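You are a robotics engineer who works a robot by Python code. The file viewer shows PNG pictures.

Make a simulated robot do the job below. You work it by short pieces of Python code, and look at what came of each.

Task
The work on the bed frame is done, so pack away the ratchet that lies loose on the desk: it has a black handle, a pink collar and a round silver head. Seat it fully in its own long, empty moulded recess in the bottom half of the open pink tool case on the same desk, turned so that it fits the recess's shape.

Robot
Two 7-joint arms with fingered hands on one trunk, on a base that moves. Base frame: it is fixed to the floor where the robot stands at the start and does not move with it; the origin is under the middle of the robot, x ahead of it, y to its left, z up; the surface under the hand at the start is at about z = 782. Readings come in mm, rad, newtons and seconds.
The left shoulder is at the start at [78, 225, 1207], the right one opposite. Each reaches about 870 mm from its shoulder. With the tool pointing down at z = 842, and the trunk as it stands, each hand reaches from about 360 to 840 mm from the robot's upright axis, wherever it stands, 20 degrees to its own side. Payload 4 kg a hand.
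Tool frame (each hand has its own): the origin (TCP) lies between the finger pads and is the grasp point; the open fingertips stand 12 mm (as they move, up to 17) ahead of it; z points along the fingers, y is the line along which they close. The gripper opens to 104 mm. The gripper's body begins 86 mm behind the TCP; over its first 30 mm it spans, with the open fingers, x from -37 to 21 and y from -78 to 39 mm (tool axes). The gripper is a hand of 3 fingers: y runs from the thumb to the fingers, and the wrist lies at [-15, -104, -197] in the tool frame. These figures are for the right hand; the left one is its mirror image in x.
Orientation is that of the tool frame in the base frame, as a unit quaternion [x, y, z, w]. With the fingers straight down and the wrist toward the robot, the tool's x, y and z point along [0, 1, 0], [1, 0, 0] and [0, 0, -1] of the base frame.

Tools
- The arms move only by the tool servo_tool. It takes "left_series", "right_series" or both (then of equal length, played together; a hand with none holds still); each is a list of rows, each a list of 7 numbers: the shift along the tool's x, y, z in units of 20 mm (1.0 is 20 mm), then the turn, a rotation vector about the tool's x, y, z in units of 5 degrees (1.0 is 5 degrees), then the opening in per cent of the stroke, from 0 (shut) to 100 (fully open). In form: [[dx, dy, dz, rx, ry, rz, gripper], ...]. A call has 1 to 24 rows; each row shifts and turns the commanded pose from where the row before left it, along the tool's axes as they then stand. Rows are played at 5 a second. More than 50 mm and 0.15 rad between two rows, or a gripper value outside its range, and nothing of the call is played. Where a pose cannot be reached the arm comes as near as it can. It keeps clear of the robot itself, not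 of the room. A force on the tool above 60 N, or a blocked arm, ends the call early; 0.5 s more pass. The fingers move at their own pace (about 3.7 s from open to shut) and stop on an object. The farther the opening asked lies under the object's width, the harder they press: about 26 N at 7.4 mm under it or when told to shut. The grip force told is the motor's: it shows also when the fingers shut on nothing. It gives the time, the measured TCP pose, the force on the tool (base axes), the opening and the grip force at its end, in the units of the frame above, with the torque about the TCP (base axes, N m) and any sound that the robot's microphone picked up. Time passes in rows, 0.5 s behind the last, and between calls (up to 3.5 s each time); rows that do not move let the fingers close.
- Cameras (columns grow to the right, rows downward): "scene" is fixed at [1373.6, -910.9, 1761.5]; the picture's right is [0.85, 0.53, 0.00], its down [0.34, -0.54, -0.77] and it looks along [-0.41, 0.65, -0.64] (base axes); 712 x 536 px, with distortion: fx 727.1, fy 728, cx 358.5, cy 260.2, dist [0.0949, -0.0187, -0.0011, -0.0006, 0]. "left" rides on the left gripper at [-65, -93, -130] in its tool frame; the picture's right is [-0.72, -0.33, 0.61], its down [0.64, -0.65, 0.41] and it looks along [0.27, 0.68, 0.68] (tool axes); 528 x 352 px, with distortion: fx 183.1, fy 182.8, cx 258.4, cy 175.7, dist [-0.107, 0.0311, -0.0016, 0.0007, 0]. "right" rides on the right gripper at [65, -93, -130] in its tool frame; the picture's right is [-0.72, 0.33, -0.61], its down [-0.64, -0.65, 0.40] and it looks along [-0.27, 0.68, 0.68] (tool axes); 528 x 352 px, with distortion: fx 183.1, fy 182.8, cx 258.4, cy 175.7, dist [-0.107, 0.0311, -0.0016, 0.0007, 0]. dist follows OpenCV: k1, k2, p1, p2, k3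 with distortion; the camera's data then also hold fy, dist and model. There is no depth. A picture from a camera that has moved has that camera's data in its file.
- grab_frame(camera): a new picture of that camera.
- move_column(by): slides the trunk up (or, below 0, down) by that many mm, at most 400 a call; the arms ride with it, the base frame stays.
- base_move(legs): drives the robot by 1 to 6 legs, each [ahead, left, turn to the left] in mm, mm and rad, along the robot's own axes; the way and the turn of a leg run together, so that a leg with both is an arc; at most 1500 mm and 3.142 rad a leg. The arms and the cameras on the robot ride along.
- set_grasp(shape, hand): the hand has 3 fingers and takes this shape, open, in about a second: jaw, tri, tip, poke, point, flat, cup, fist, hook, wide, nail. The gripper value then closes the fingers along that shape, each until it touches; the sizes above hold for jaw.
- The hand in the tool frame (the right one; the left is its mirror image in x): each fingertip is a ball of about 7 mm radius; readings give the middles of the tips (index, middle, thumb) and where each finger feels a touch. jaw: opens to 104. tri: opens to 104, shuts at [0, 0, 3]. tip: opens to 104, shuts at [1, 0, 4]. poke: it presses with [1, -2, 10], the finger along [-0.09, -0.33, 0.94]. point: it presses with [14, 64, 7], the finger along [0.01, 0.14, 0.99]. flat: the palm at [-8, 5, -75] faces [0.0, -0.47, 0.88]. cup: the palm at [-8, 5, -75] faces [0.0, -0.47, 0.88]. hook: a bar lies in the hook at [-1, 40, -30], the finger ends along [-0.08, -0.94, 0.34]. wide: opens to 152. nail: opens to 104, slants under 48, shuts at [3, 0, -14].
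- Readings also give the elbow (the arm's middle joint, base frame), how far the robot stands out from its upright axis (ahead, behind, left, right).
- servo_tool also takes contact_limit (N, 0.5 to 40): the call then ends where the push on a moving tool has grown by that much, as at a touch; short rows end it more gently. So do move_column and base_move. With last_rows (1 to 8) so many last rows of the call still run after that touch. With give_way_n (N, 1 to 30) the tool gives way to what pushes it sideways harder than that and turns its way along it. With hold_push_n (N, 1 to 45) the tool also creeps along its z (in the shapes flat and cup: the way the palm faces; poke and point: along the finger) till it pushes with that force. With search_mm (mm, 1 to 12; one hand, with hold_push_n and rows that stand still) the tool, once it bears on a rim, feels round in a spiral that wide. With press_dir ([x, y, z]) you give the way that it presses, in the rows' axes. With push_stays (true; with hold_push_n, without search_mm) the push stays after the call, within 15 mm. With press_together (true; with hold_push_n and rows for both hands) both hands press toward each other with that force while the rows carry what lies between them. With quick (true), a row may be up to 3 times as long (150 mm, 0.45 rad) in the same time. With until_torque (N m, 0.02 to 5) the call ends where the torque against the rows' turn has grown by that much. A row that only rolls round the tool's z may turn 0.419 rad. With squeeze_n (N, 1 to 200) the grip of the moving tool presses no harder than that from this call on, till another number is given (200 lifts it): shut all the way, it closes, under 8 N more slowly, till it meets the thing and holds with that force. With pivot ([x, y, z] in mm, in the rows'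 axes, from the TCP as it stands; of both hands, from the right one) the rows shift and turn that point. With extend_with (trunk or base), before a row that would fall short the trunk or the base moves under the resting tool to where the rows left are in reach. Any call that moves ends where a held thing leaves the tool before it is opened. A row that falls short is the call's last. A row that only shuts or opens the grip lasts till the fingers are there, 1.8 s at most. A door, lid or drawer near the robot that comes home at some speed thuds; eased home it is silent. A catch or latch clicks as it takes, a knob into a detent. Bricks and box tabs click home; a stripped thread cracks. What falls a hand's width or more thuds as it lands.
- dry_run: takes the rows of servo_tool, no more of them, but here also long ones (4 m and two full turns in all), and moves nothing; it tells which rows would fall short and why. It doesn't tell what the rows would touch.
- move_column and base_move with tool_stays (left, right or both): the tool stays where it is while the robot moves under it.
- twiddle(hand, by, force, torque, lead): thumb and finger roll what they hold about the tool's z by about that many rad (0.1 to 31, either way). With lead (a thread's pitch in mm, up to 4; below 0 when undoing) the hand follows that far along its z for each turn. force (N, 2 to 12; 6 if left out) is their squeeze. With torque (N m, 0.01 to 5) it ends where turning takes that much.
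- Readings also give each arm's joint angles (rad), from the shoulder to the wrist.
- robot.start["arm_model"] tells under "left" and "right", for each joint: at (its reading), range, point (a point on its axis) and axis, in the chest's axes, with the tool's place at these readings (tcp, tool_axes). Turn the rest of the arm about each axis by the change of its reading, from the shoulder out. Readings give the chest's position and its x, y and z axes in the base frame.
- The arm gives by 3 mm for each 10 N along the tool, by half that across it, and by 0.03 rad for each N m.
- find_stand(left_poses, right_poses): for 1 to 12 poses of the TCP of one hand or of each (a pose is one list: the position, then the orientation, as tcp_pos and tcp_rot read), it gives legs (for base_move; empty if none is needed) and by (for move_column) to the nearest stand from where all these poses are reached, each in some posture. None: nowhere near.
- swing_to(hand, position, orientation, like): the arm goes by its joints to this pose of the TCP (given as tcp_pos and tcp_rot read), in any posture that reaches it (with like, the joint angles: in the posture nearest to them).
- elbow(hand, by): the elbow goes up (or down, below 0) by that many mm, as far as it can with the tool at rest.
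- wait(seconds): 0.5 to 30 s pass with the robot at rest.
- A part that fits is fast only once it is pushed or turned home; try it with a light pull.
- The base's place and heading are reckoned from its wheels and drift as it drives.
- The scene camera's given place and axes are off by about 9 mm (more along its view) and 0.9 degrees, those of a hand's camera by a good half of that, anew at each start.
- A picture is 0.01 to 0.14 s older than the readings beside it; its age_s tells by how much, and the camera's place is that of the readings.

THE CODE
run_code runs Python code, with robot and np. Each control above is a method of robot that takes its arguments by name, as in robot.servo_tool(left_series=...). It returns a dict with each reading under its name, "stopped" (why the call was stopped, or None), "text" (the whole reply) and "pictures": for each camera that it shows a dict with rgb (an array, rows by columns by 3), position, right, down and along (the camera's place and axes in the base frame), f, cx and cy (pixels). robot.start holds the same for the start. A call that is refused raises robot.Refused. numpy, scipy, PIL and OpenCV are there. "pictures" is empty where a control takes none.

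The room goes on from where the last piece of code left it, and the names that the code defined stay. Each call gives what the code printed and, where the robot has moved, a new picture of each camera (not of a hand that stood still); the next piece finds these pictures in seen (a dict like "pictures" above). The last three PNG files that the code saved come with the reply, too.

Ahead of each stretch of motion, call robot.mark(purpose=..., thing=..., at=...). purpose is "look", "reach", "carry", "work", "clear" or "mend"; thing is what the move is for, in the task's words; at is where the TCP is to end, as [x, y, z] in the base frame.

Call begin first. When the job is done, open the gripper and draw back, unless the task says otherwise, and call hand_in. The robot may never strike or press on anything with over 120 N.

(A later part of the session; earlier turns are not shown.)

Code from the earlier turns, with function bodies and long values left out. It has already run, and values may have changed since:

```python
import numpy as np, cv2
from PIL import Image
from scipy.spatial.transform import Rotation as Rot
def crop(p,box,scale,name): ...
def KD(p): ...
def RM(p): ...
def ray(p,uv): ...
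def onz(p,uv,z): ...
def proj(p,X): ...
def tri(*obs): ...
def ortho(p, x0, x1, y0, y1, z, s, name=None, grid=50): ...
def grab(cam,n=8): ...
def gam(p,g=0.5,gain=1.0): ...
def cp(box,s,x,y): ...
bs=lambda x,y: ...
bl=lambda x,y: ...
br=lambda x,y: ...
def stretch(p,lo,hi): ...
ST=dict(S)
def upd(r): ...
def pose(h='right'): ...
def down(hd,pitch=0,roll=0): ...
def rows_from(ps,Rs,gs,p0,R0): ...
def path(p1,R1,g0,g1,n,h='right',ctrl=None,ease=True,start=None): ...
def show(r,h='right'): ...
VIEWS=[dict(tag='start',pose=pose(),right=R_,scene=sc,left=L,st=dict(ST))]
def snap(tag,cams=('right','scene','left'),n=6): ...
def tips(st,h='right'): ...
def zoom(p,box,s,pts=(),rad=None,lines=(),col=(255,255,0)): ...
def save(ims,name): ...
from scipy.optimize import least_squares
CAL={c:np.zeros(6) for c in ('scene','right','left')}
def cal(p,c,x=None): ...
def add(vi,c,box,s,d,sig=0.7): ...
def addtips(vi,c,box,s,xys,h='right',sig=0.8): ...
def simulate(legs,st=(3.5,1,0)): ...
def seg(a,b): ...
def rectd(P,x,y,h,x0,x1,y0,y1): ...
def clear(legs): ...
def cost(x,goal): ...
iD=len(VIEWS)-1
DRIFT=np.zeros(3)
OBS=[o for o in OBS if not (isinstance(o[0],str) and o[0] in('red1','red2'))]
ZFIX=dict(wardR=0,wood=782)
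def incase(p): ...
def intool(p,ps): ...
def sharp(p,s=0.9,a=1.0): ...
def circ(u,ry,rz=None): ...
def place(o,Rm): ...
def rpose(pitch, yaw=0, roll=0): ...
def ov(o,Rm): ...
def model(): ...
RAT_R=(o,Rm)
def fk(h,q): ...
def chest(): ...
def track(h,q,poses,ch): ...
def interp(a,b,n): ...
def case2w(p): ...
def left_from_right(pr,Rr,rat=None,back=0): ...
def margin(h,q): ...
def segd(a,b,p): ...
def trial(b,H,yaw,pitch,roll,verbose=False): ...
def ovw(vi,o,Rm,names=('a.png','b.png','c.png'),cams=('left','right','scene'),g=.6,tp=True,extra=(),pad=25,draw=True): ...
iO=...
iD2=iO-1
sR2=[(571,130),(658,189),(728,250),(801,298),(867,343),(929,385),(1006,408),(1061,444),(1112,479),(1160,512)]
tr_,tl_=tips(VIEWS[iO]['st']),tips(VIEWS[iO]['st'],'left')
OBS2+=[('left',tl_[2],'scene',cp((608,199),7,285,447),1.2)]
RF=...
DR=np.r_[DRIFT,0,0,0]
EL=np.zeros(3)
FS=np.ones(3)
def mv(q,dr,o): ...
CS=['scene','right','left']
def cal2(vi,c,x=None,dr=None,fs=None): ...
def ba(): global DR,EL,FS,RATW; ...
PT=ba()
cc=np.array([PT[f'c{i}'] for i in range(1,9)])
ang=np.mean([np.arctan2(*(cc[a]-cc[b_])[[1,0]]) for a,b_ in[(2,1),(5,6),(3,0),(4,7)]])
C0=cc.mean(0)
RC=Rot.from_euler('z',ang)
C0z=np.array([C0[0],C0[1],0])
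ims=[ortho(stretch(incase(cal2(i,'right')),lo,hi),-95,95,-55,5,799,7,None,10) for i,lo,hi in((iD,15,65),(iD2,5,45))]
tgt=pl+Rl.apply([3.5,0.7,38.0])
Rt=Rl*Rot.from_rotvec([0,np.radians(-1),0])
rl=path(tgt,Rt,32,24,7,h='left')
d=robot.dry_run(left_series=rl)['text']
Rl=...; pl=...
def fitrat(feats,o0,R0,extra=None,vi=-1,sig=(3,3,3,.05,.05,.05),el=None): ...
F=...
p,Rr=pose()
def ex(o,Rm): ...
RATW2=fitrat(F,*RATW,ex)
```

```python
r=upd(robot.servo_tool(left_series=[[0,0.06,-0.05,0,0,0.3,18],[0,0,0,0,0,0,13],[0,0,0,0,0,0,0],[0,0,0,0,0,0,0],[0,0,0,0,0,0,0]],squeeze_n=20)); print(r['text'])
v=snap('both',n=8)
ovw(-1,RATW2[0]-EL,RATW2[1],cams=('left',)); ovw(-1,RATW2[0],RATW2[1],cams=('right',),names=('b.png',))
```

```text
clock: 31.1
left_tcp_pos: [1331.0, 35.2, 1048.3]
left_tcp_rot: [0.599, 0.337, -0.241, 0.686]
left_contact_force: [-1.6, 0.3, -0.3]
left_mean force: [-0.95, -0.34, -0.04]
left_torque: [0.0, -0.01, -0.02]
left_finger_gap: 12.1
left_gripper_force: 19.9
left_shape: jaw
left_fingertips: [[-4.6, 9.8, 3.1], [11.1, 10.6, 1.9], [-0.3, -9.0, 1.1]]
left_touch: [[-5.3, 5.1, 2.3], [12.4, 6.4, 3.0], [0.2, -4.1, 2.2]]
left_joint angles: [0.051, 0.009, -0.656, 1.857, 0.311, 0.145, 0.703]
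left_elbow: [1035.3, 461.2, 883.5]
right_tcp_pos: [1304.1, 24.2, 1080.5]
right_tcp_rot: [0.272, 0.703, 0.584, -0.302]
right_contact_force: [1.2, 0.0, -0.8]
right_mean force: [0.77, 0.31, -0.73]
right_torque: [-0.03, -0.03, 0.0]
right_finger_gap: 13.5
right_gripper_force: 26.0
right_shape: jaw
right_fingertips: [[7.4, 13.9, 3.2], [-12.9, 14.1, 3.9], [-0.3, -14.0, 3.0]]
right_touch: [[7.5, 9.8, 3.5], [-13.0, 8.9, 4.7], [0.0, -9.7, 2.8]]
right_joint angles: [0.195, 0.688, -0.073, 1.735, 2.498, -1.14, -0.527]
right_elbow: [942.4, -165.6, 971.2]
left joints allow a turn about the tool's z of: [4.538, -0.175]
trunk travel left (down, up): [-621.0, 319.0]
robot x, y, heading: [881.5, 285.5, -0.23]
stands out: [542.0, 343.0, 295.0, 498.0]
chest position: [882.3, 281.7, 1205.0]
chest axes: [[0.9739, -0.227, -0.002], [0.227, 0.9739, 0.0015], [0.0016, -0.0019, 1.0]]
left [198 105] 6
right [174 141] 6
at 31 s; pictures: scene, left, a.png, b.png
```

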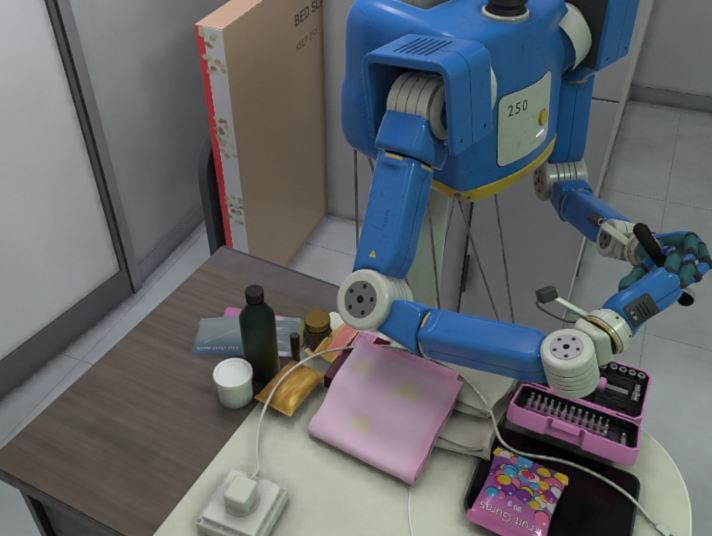

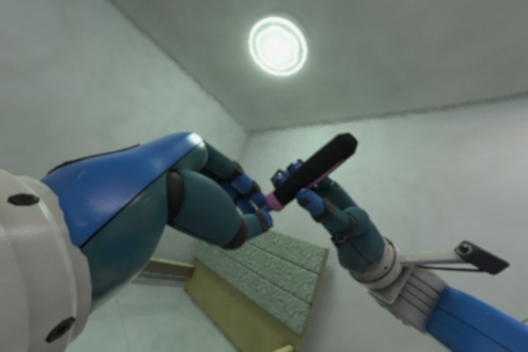

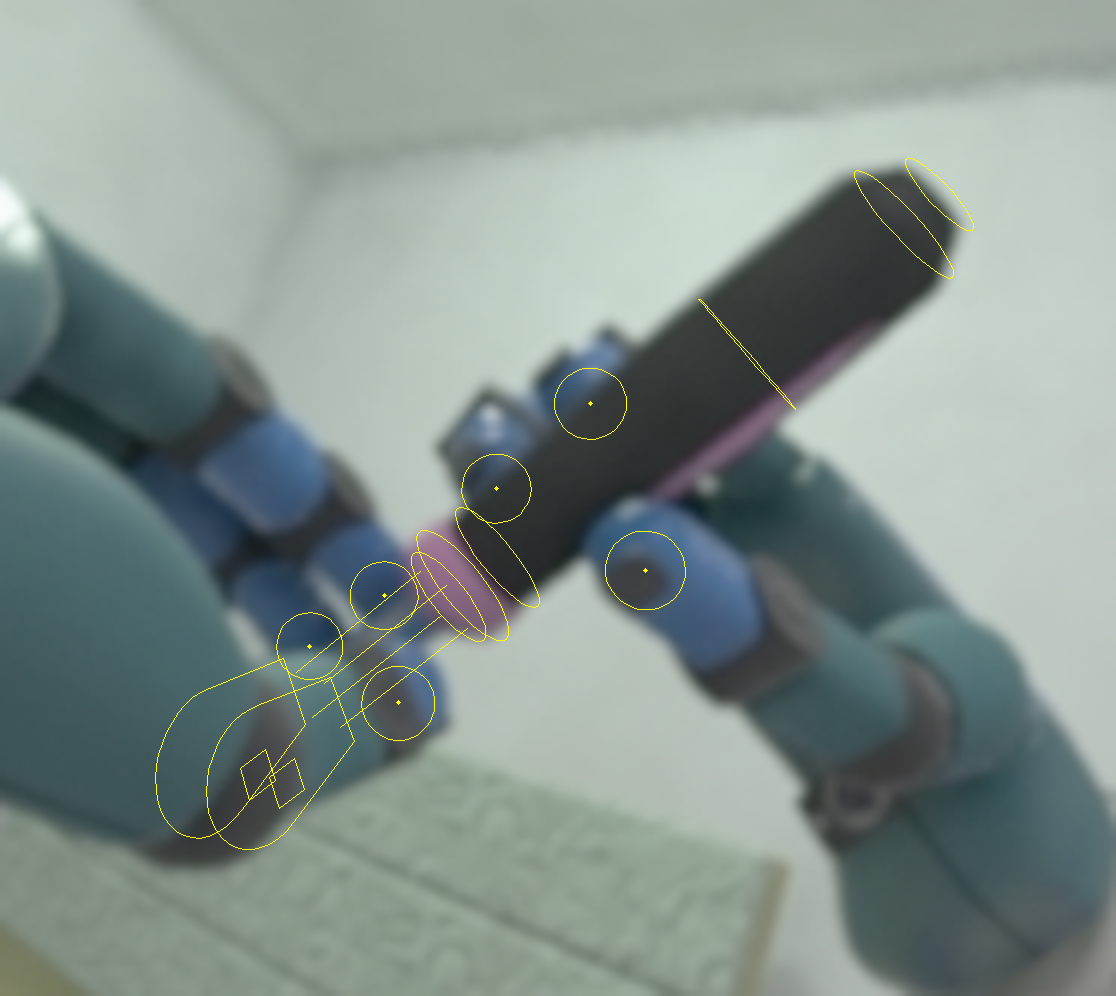

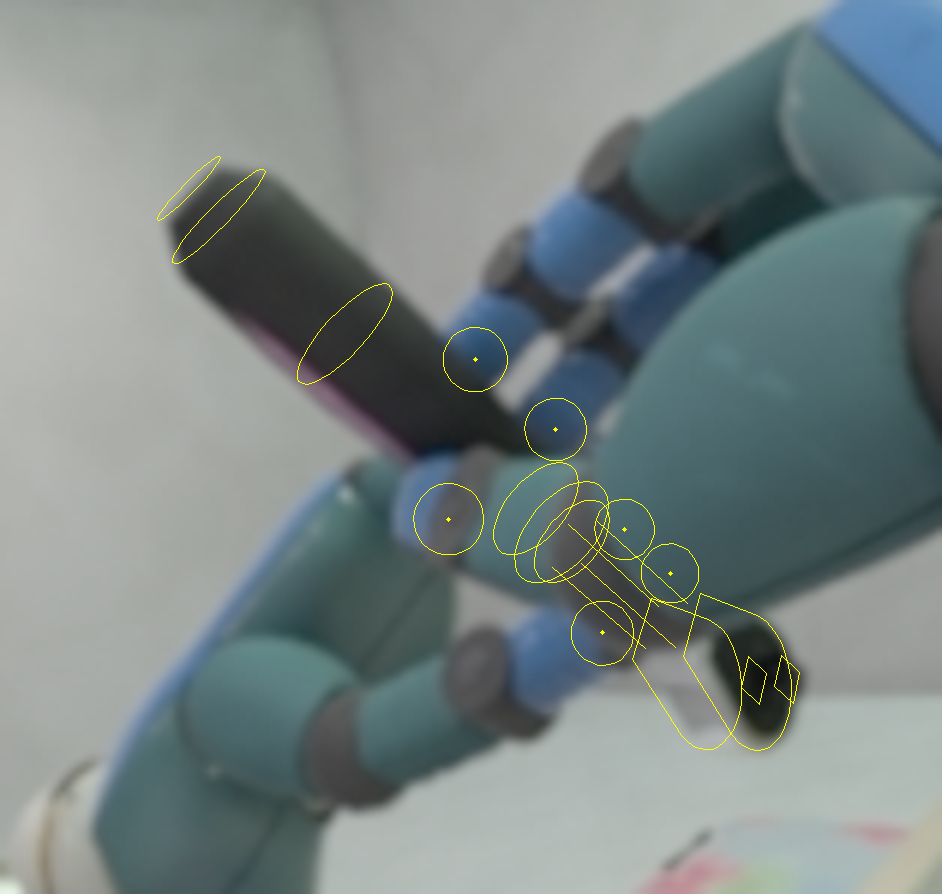

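```python
robot.mark(purpose='clear',thing='ratchet',at=pose()[0].tolist())
r=upd(robot.servo_tool(right_series=[[0,0,0,0,0,0,24],[0,0,0,0,0,0,30],[0,0,0,0,0,0,36]])); print(r['text'])
v=snap('lefthold',n=10); iH=len(VIEWS)-1
ovw(-1,RATW2[0]-EL,RATW2[1],cams=('left',)); ovw(-1,RATW2[0],RATW2[1],cams=('right','scene'),names=('b.png','c.png'))
for w in VIEWS:
    s=w['st']; o=[]
    for h in('right','left'):
        t=intool(w[h],(np.array(s[h+'_tcp_pos']),Rot.from_quat(s[h+'_tcp_rot']))); o+=[t['position'].round(1),t['along'].round(3)]
    print(w['tag'],*o)
```

```text
clock: 32.9
left_tcp_pos: [1331.3, 35.3, 1048.2]
left_tcp_rot: [0.599, 0.337, -0.241, 0.685]
left_contact_force: [0.0, -0.5, 0.7]
left_mean force: [-0.34, -0.08, 0.11]
left_torque: [0.04, -0.04, -0.01]
left_finger_gap: 12.0
left_gripper_force: 20.0
left_shape: jaw
left_fingertips: [[-5.3, 9.0, 3.2], [10.6, 12.2, 2.2], [1.3, -9.0, 1.9]]
left_touch: [[-4.1, 5.5, 3.3], [12.3, 7.9, 2.6], [-0.3, -4.6, 2.5]]
left_joint angles: [0.052, 0.009, -0.656, 1.855, 0.309, 0.147, 0.703]
left_elbow: [1035.3, 461.2, 883.5]
right_tcp_pos: [1304.0, 24.5, 1079.9]
right_tcp_rot: [0.274, 0.703, 0.584, -0.3]
right_contact_force: [0.6, -1.1, -0.3]
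right_mean force: [0.22, -0.16, -0.18]
right_torque: [0.0, 0.01, 0.01]
right_finger_gap: 36.9
right_gripper_force: 0.1
right_shape: jaw
right_fingertips: [[6.2, 24.8, 4.3], [-11.5, 25.6, 3.9], [0.1, -27.6, 2.8]]
right_joint angles: [0.194, 0.688, -0.075, 1.735, 2.498, -1.14, -0.525]
right_elbow: [942.4, -165.6, 971.2]
right joints allow a turn about the tool's z of: [3.665, -1.571]
trunk travel left (down, up): [-621.0, 319.0]
robot x, y, heading: [881.5, 285.5, -0.23]
stands out: [542.0, 343.0, 295.0, 498.0]
chest position: [882.3, 281.7, 1205.0]
chest axes: [[0.9739, -0.227, -0.002], [0.227, 0.9739, 0.0015], [0.0016, -0.0019, 1.0]]
left [198 105] 6
right [174 141] 6
scene [607 197] 7
start [  63.9  -93.  -130.4] [-0.269  0.685  0.677] [ -63.5  -92.  -130.5] [0.269 0.683 0.679]
pre [  66.   -95.4 -129.2] [-0.27   0.682  0.679] [ -64.3  -92.1 -131.1] [0.269 0.684 0.678]
down [  65.3  -94.5 -130.8] [-0.27   0.685  0.677] [ -64.4  -92.1 -131. ] [0.269 0.684 0.678]
grip [  64.3  -94.8 -130.4] [-0.27   0.682  0.68 ] [ -64.4  -92.1 -131. ] [0.269 0.684 0.678]
grip2 [  65.5  -93.  -131.2] [-0.271  0.684  0.678] [ -64.4  -92.2 -131. ] [0.269 0.684 0.678]
lift [  66.5  -92.9 -130.4] [-0.27   0.684  0.678] [ -64.5  -92.1 -131. ] [0.269 0.684 0.678]
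lift2 [  66.3  -92.8 -130.4] [-0.269  0.683  0.679] [ -64.4  -92.1 -131. ] [0.269 0.684 0.678]
drive [  65.6  -91.6 -130.6] [-0.271  0.684  0.678] [ -65.2  -93.1 -129.9] [0.269 0.684 0.678]
drive2 [  66.3  -91.6 -131. ] [-0.271  0.682  0.679] [ -65.5  -93.5 -131.2] [0.269 0.685 0.677]
offer [  65.   -93.2 -130.4] [-0.267  0.684  0.679] [ -64.   -93.8 -129.2] [0.27  0.683 0.679]
near [  65.   -93.1 -130.5] [-0.268  0.684  0.678] [ -66.3  -93.6 -129.7] [0.269 0.684 0.678]
both [  65.9  -94.  -129.8] [-0.269  0.687  0.675] [ -65.5  -92.3 -130.3] [0.271 0.683 0.678]
lefthold [  65.6  -92.4 -130.8] [-0.268  0.683  0.68 ] [ -65.3  -92.5 -130.2] [0.269 0.685 0.677]
at 33 s; pictures: scene, right, a.png, b.png, c.png
```

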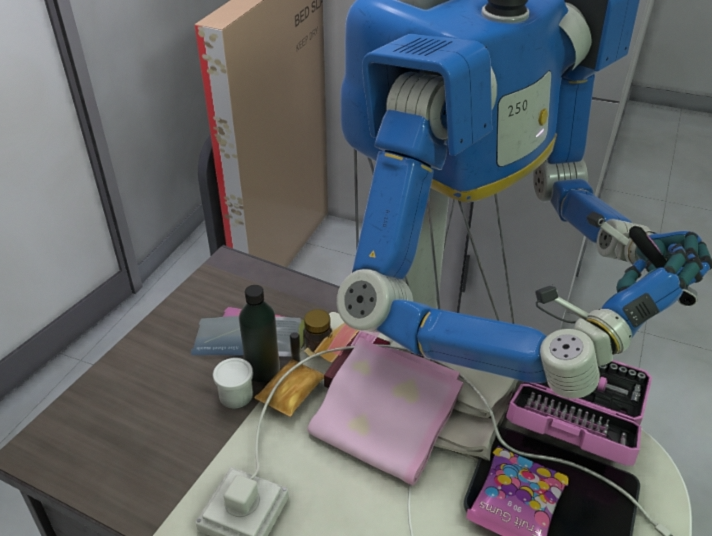

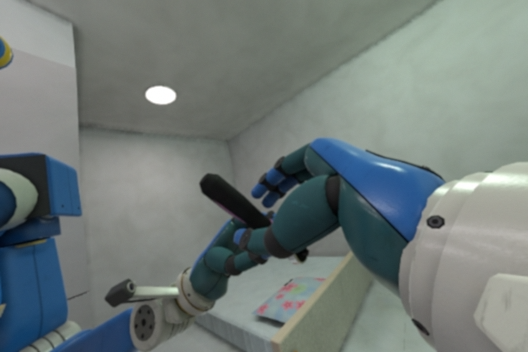

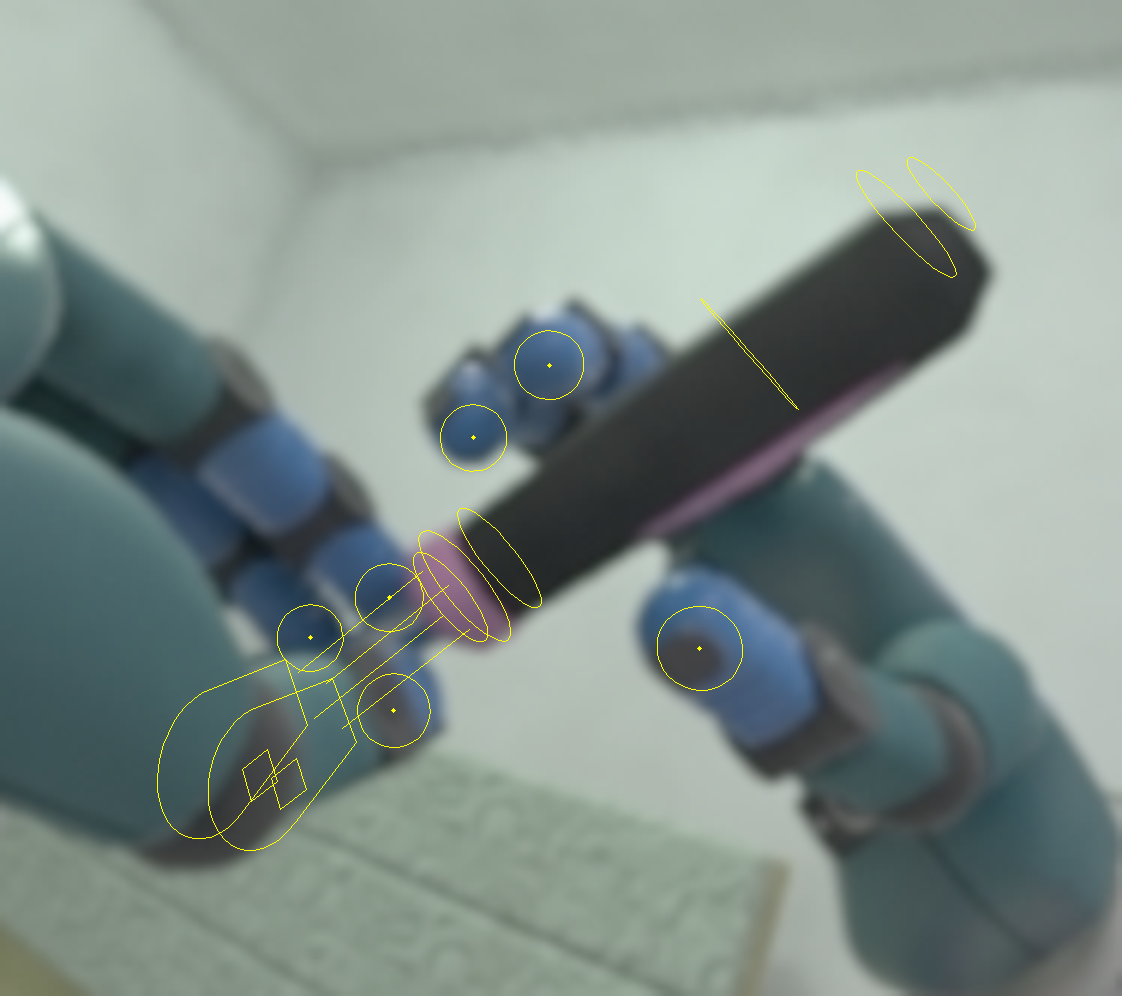

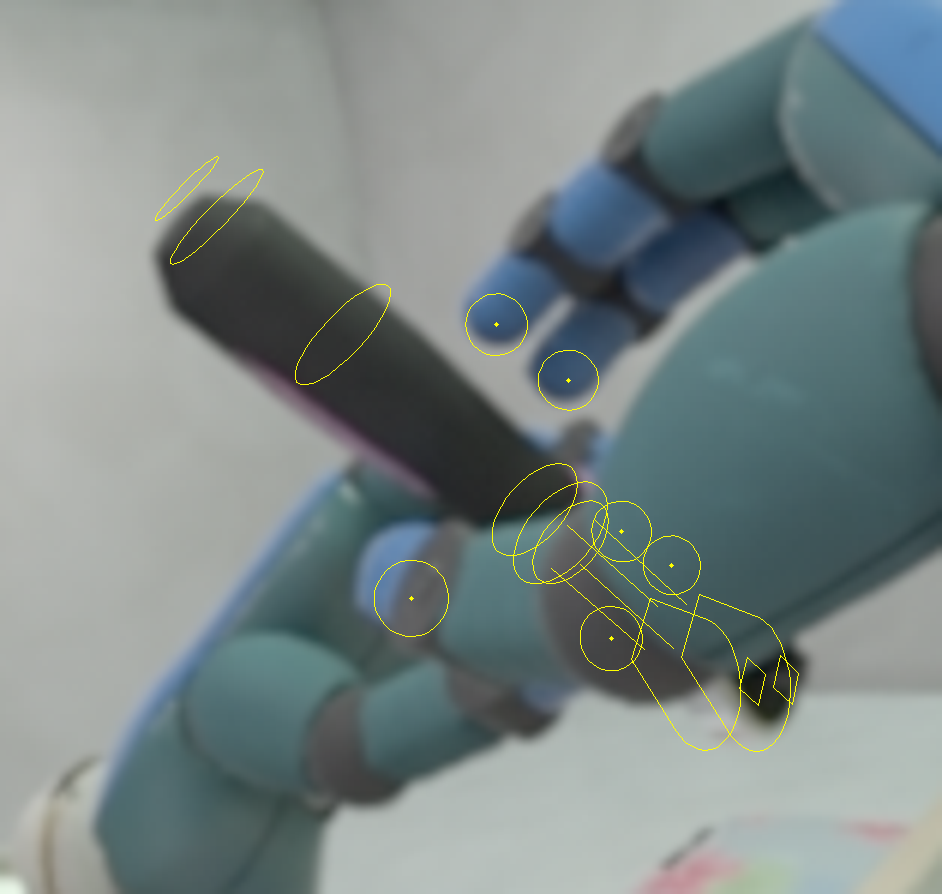

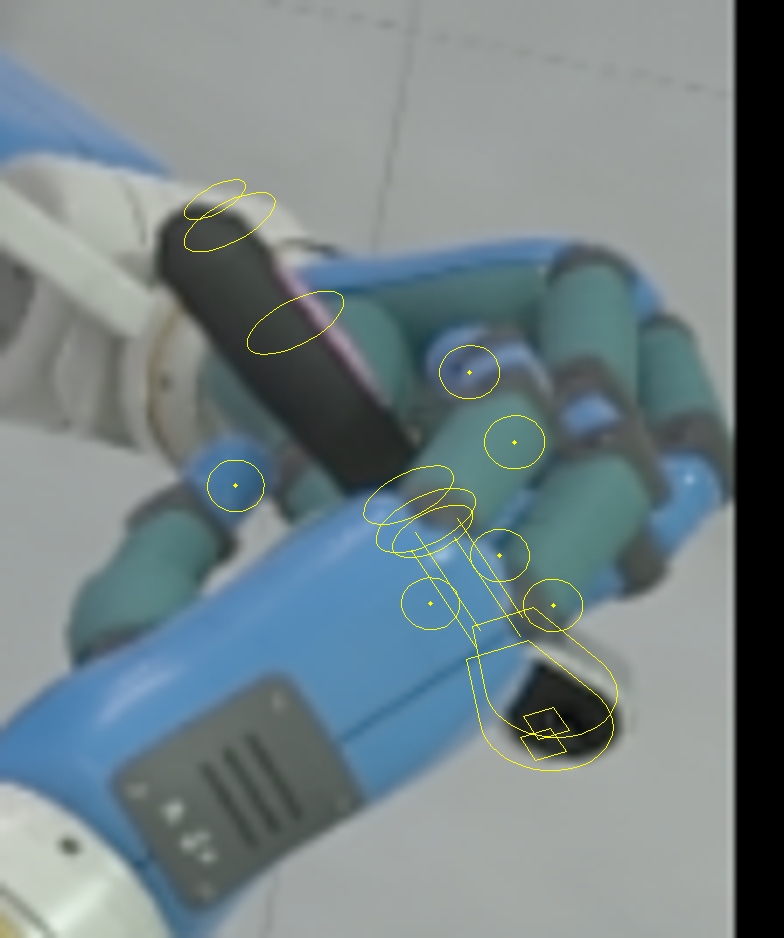

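```python
F=[([-139,0,0],'left',cp((198,105),6,967,238),.6),([-54,0,0],'left',cp((198,105),6,456,592),.8),([-139,0,0],'right',cp((174,141),6,178,222),.6),([0,0,6],'scene',cp((607,197),7,565,718),.8),([-139,0,0],'scene',cp((607,197),7,190,226),1.)]
pl,Rl=pose('left')
def exl(o,Rm):
    g=Rl.inv().apply(o+Rm.apply([-35,0,0])-pl-EL); return [(g[1]-0.5)/.7,(g[2]-2.5)/1.2]
RATW3=fitrat(F,*RATW2,exl,sig=(5,5,5,.05,.1,.1))
RAT_L=(Rl.inv().apply(RATW3[0]-pl-EL),Rl.inv()*RATW3[1]); print(RAT_L[0],RAT_L[1].as_euler('ZYX',degrees=True))
def seat(x=65.5,y=-30.5,z=801,pitch=0): return case2w([x,y,z]),RC*Rot.from_euler('y',pitch,degrees=True)*Rot.from_euler('x',180,degrees=True)
def tcp_for(o,Rm,rat=None):
    rat=rat or RAT_L; Rt=Rm*rat[1].inv(); return o-Rt.apply(rat[0]),Rt
hov=tcp_for(*seat(z=845)); print(hov[0],hov[1].as_matrix().round(2))
p0,R0=pose(); n=24; t=np.arange(1,n+1)/n; s=0.6*t+0.4*(3*t*t-2*t**3)
P1=np.array([1457,-78,958.]); c1=p0+R0.apply([0,0,-130]); c2=np.array([1370,-110,1040.])
ps=[(1-u)**3*p0+3*u*(1-u)**2*c1+3*u*u*(1-u)*c2+u**3*P1 for u in s]
w=(R0.inv()*down(45)).as_rotvec(); k=np.clip((t-0.12)/0.88,0,1); k=0.5*k+0.5*(3*k*k-2*k**3); print(np.degrees(np.linalg.norm(w)))
Rs=[R0*Rot.from_rotvec(w*u) for u in k]
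rr=rows_from(ps,Rs,[36]*n,p0,R0)
rl=[[0]*7]*5+path(*hov,0,0,19,h='left',ctrl=[1305,15,960])
print(max(np.linalg.norm(x[3:6])*5 for x in rl),max(np.linalg.norm(x[3:6])*5 for x in rr))
tk=track('right',ST['right_joint angles'],list(zip(ps,Rs))[3::4],chest()); print([x[2][3].round().tolist() for x in tk])
d=robot.dry_run(right_series=rr,left_series=rl)['text']; print(d)
```

```text
fit [ 1.9  1.8 -2.9] [-0.6  2.   3.5] [-0.7  0.2  1.9 -0.5  0.3  0.6 -0.8  0.3 -0.4 -0.3  0.8 -1.2]
[35.67465167  3.36016875 -0.05732189] [3.78146598 1.82013955 1.01447966]
[1292.35007759  -16.01097415  846.06250446] [[ 0.98  0.17 -0.03]
 [ 0.17 -0.98 -0.02]
 [-0.03  0.02 -1.  ]]
82.08652558008056
6.641470476119535 4.856068298164386
[[952.0, -180.0, 985.0], [972.0, -208.0, 1024.0], [995.0, -225.0, 1062.0], [1021.0, -229.0, 1088.0], [1051.0, -220.0, 1100.0], [1080.0, -205.0, 1102.0]]
every row is in reach
left fingertips at the last pose, as now bent (base frame): [[1289.0, -26.0, 844.0], [1306.0, -27.0, 844.0], [1292.0, -8.0, 845.0]]
right fingertips at the last pose, as now bent (base frame): [[1471.0, -57.0, 955.0], [1483.0, -68.0, 956.0], [1438.0, -98.0, 957.0]]
at 33 s; pictures: scene
```

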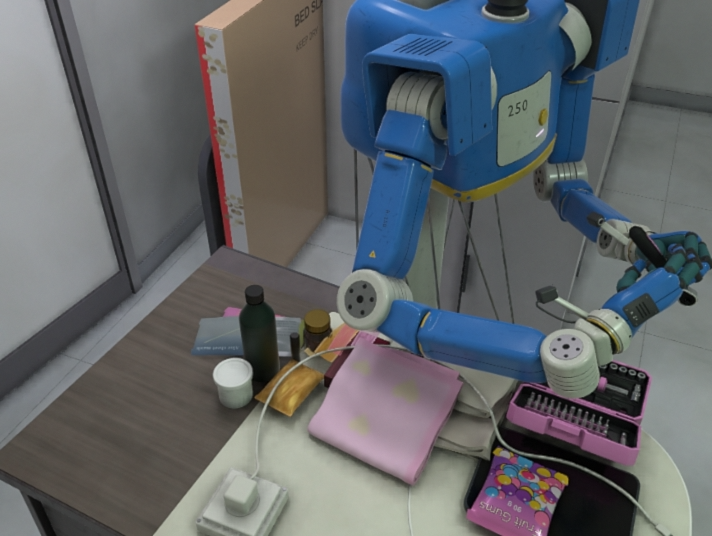

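```python
hov=tcp_for(*seat(z=850)); rl=[[0]*7]*5+path(*hov,0,0,19,h='left',ctrl=[1305,15,960])
robot.mark(purpose='carry',thing='ratchet',at=hov[0].tolist())
r=upd(robot.servo_tool(right_series=rr,left_series=rl)); print(r['text'])
v=snap('hover',n=14); iV=len(VIEWS)-1
def rect(x0,x1,y0,y1,z): return case2w(np.array([[x0,y0,z],[(x0+x1)/2,y0,z],[x1,y0,z],[x1,y1,z],[(x0+x1)/2,y1,z],[x0,y1,z],[x0,y0,z]],float))
def caselines():
    t=np.linspace(0,2*np.pi,25); rim=np.vstack([np.linspace(cc[i],cc[(i+1)%8],8) for i in range(8)])
    return [rect(-77,19.5,-43,-18,799),rect(45,83,-45.5,-15.5,799),case2w(np.c_[67+6*np.cos(t),-30.5+6*np.sin(t),np.full(25,795)]),rim]
pl,Rl=pose('left'); ovw(-1,pl+Rl.apply(RAT_L[0]),Rl*RAT_L[1],extra=caselines(),pad=8,g=.5)
```

```text
clock: 38.5
left_tcp_pos: [1293.2, -17.5, 850.9]
left_tcp_rot: [0.996, 0.085, -0.014, 0.008]
left_contact_force: [0.2, -0.2, 0.6]
left_torque: [0.01, -0.04, -0.02]
left_finger_gap: 7.5
left_gripper_force: 20.0
left_shape: jaw
left_fingertips: [[-7.0, 8.9, 3.7], [11.7, 10.8, 2.7], [-1.1, -8.4, 2.5]]
left_touch: [[-7.2, 4.8, 3.9], [10.3, 5.6, 4.5], [-0.9, -3.3, 3.1]]
left_joint angles: [1.225, 0.291, -1.417, 1.539, 0.988, -0.782, 0.456]
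left_elbow: [1316.3, 409.9, 1109.4]
right_tcp_pos: [1456.6, -76.7, 959.4]
right_tcp_rot: [0.383, 0.924, -0.002, 0.001]
right_contact_force: [-0.1, -0.5, 0.3]
right_torque: [-0.04, -0.01, -0.02]
right_finger_gap: 37.3
right_gripper_force: 0.1
right_shape: jaw
right_fingertips: [[6.3, 25.9, 4.1], [-11.5, 25.6, 3.9], [0.1, -27.6, 2.8]]
right_joint angles: [0.82, 0.894, -0.546, 1.433, 1.47, -1.244, -0.569]
right_elbow: [1076.7, -204.9, 1101.3]
left joints allow a turn about the tool's z of: [1.396, -1.745]
right joints allow a turn about the tool's z of: [3.665, -1.222]
trunk travel left (down, up): [-621.0, 319.0]
robot x, y, heading: [881.5, 285.5, -0.23]
stands out: [693.0, 343.0, 303.0, 512.0]
chest position: [885.0, 280.7, 1204.9]
chest axes: [[0.9739, -0.227, -0.003], [0.227, 0.9739, 0.0016], [0.0026, -0.0022, 1.0]]
left [211 129] 4
right [-2240    92] 0
Traceback (most recent call last):
  File "code37", line 10, in <module>
    pl,Rl=pose('left'); ovw(-1,pl+Rl.apply(RAT_L[0]),Rl*RAT_L[1],extra=caselines(),pad=8,g=.5)
                        ~~~^^^^^^^^^^^^^^^^^^^^^^^^^^^^^^^^^^^^^^^^^^^^^^^^^^^^^^^^^^^^^^^^^^^
  File "code29", line 7, in ovw
    save(zoom(gam(p,g),(lo[0],lo[1],hi[0],hi[1]),s,pts if draw else [],5.5,ln if draw else []),nm)
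         ~~~~^^^^^^^^^^^^^^^^^^^^^^^^^^^^^^^^^^^^^^^^^^^^^^^^^^^^^^^^^^^^^^^^^^^^^^^^^^^^^^^^^
  File "code9", line 5, in zoom
    im=np.array(Image.fromarray(p['rgb']).crop(box).resize((int((box[2]-box[0])*s),int((box[3]-box[1])*s)),Image.BICUBIC))
                ~~~~~~~~~~~~~~~~~~~~~~~~~~~~~~~~~~~~~~~~~~^^^^^^^^^^^^^^^^^^^^^^^^^^^^^^^^^^^^^^^^^^^^^^^^^^^^^^^^^^^^^^^
ValueError: height and width must be > 0
at 38 s; pictures: scene, right, left, a.png
```

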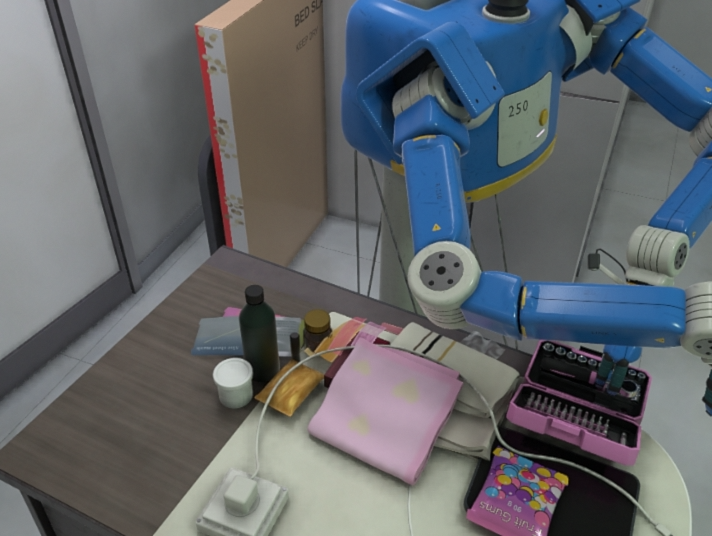

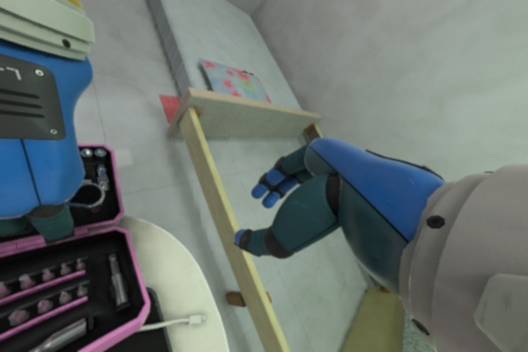

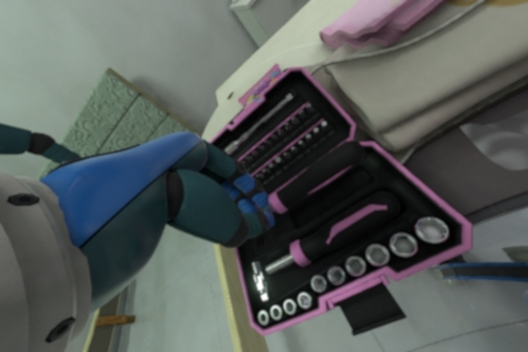

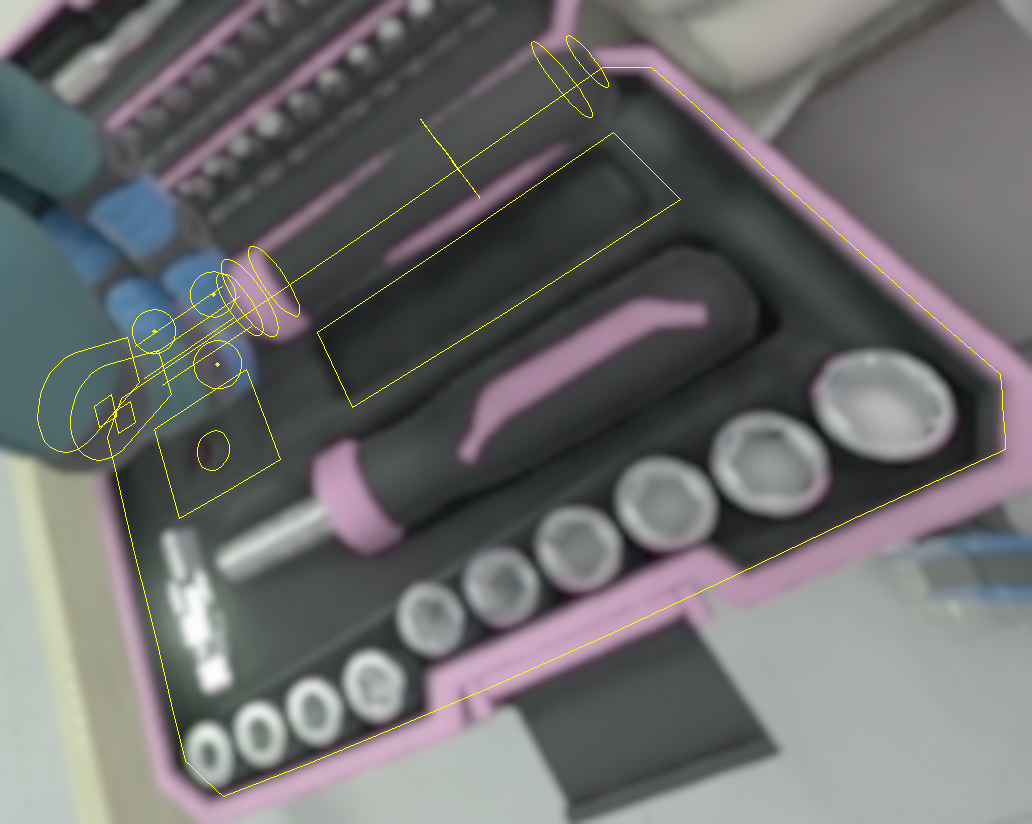

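```python
def ov3(vi,o,Rm,draw=True,boxes=None,cams=None):
    boxes=boxes or dict(left=((225,125,400,265),7),right=((45,140,135,235),10),scene=((545,345,655,425),12))
    for (c,(bx,s)),nm in zip(boxes.items(),('a.png','b.png','c.png')):
        p=cams[c] if cams else cal2(vi,c); ln=(place(o,Rm) if draw else [])+caselines()
        if c=='right': ln=[l[(proj(p,l)[:,0]>0)&(abs(proj(p,l)).max(1)<600)] for l in ln]; ln=[l for l in ln if len(l)>1]
        save(zoom(gam(p,.45),bx,s,lines=ln if draw else []),nm)
ov3(-1,pl+Rl.apply(RAT_L[0]),Rl*RAT_L[1],draw=False)
```

```text
at 38 s; pictures: a.png, b.png, c.png
```

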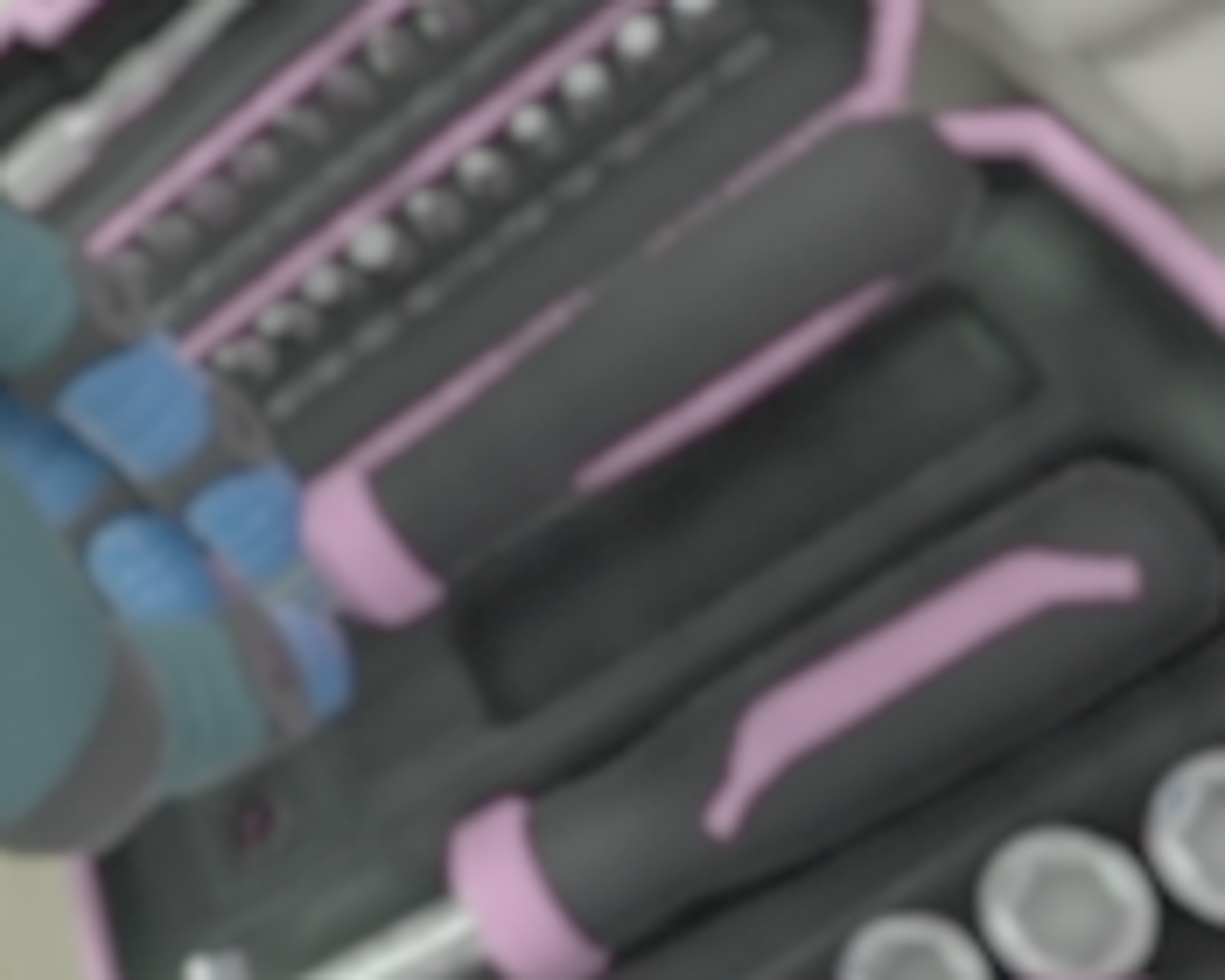

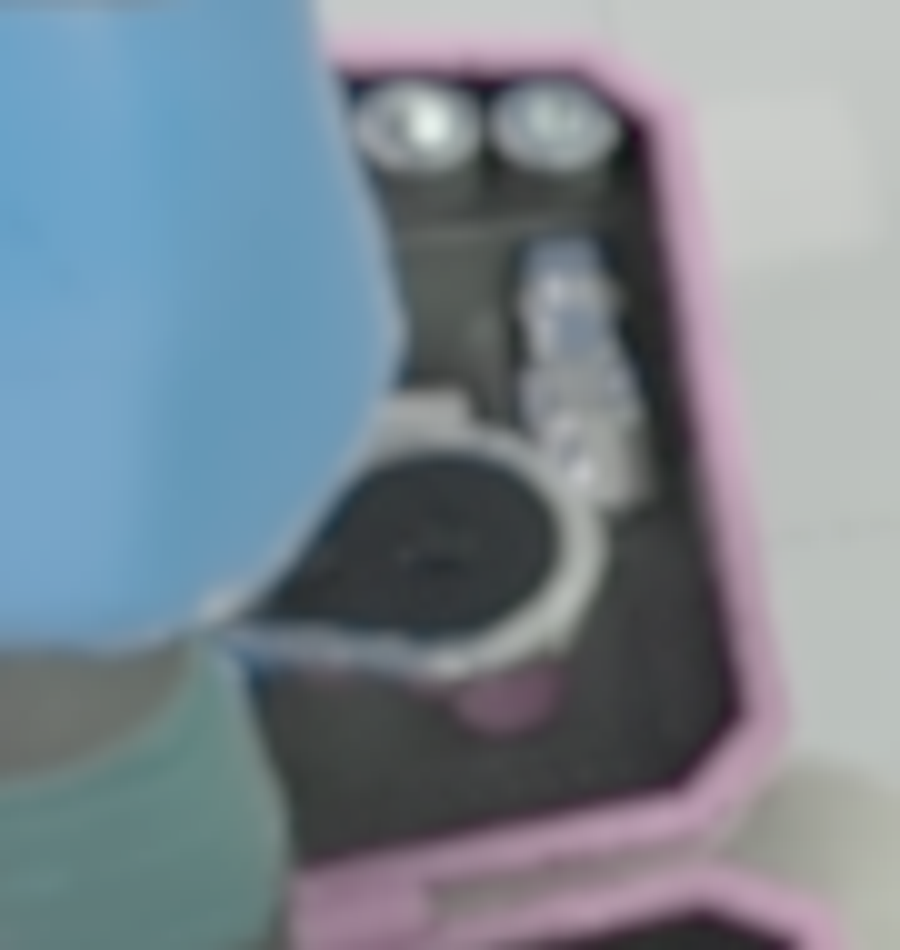

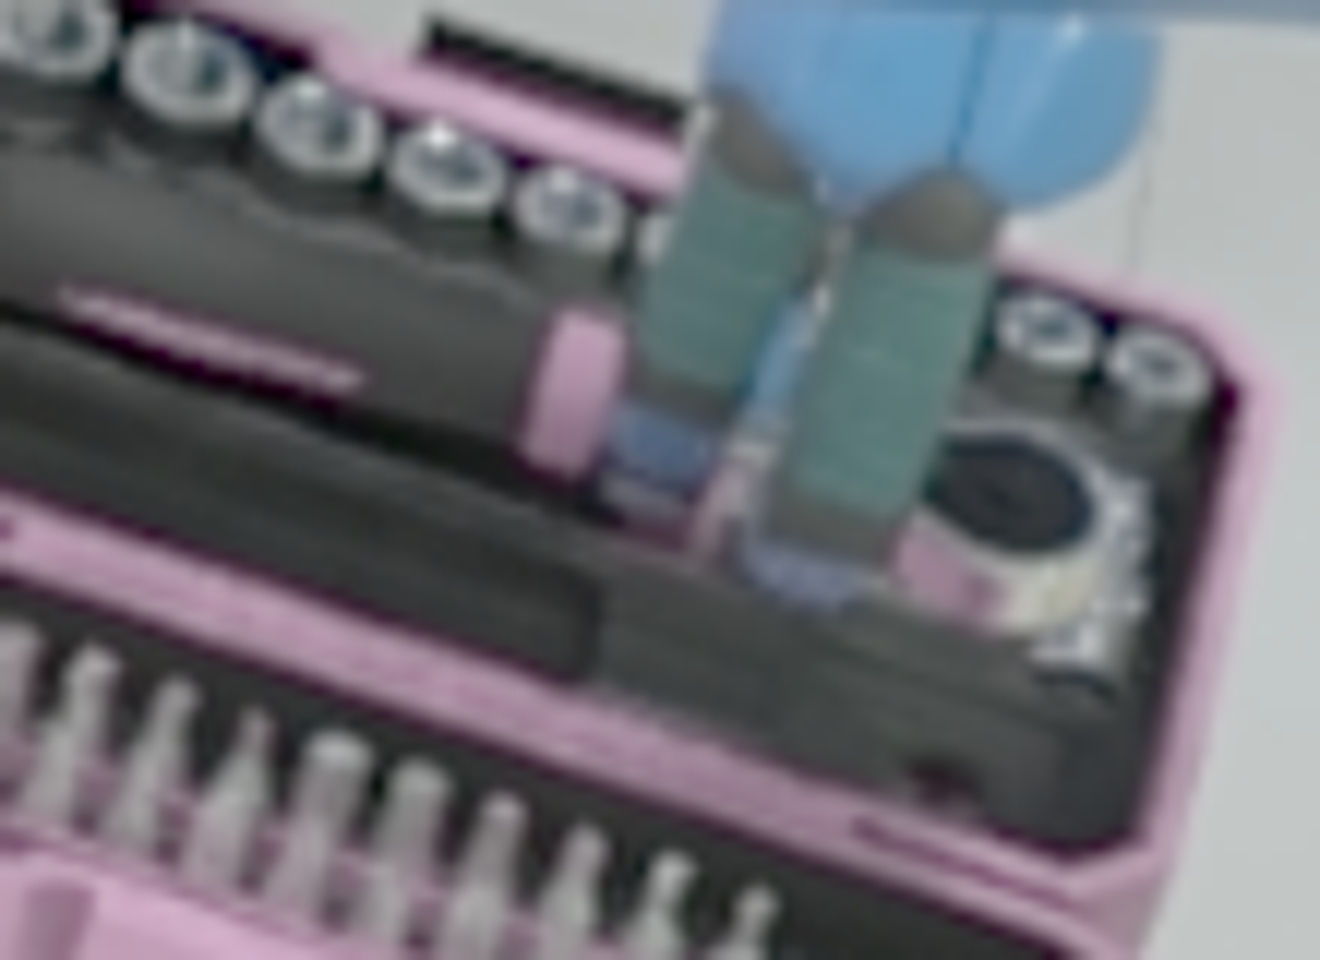

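```python
def register(p,feats,sig=(2,2,2,.006,.006,.006)):
    def mk(y): return cal(p,None,y)
    def f(y): return np.r_[y/np.array(sig),np.concatenate([(proj(mk(y),PT[k] if isinstance(k,str) else k)[0]-uv)/sg for k,uv,sg in feats])]
    s=least_squares(f,np.zeros(6)); print('reg',s.x[:3].round(1),np.degrees(s.x[3:]).round(2),'rms',np.sqrt((s.fun[6:]**2).mean()).round(2)); return mk(s.x)
sL3=[(884,403),(770,461),(667,502),(579,547),(501,585),(432,619),(374,685),(314,710),(260,733),(209,753)]
fl=[(f's{i}',cp((211,129),4,*x),.5) for i,x in enumerate(sL3)]+[('c8',cp((225,125),7,1030,153),.5),('c1',cp((211,129),4,1000,379),.8),('c2',cp((211,129),4,1003,453),.8)]
fr=[(k,cp((45,140),10,*x),.5) for k,x in dict(s8=(418,126),s9=(554,127),c3=(578,68),c4=(648,122),c5=(745,712),c6=(686,787)).items()]
fs=[(k,cp((545,345),12,*x),.4) for k,x in dict(s1=(186,72),s2=(317,127),s3=(447,168),s4=(569,208),s8=(1047,329),s9=(1158,363),c6=(1068,863)).items()]
CAMS=dict(left=register(cal2(-1,'left'),fl),right=register(cal2(-1,'right'),fr),scene=register(cal2(-1,'scene'),fs,(1,1,1,.001,.001,.001)))
def fitrat2(feats,o0,R0,co,extra=None,sig=(5,5,5,.05,.1,.1)):
    def rat(y): return o0+R0.apply(y[:3]),R0*Rot.from_rotvec(y[3:])
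    def f(y):
        o,Rm=rat(y); res=[y/np.array(sig)]
        for m,c,uv,sg in feats:
            if len(m)==4:
                a,b_=proj(co[c],[o+Rm.apply([m[0]-5,m[1],m[2]]),o+Rm.apply([m[0]+5,m[1],m[2]])]); d=(b_-a)/np.linalg.norm(b_-a); e=np.array(uv)-a; res.append([(d[0]*e[1]-d[1]*e[0])/sg])
            else: res.append((proj(co[c],o+Rm.apply(m))[0]-uv)/sg)
        if extra: res.append(extra(o,Rm))
        return np.concatenate(res)
    s=least_squares(f,np.zeros(6)); print('fit',s.x[:3].round(1),np.degrees(s.x[3:]).round(1),s.fun[6:].round(1)); return rat(s.x)
F=[([-54,0,0],'left',cp((225,125),7,372,548),.8),([-139,0,0],'left',cp((225,125),7,952,152),.8),([0,0,-6],'right',cp((45,140),10,447,545),.5),([0,0,-6],'scene',cp((545,345),12,1008,492),.5),([-54.5,0,0],'scene',cp((545,345),12,575,392),.5)]
RW=fitrat2(F,pl+Rl.apply(RAT_L[0]),Rl*RAT_L[1],CAMS)
w2c=lambda X:RC.inv().apply(X-C0z)
for u in(0,-36,-54,-139): print(u,w2c(RW[0]+RW[1].apply([u,0,0])).round(1),Rl.inv().apply(RW[0]+RW[1].apply([u,0,0])-pl).round(1))
BX=dict(left=((225,125,400,265),7),right=((45,140,135,235),10),scene=((525,335,655,425),10))
ov3(-1,*RW,cams=CAMS,boxes=BX)
```

```text
reg [ 2.8 -0.2  1.4] [ 0.29  0.04 -0.04] rms 1.05
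reg [ 0.9  0.6 -1.3] [ 0.09 -0.12 -0.18] rms 0.56
reg [-0.   0.1  0.1] [0.01 0.01 0.02] rms 0.7
fit [-3.2 -1.7  2.5] [-0.5  1.  -0.2] [-1.   0.9 -0.6  0.3 -1.3  0.2 -0.4  0.6  0.8 -0.2]
0 [ 63.  -30.5 847.4] [32.7  1.4  2.5]
-36 [ 27.  -30.5 846.7] [-3.2 -0.8  4.3]
-54 [  9.1 -30.5 846.3] [-21.1  -1.9   5.2]
-139 [-75.9 -30.6 844.5] [-105.8   -7.2    9.5]
at 38 s; pictures: a.png, b.png, c.png
```

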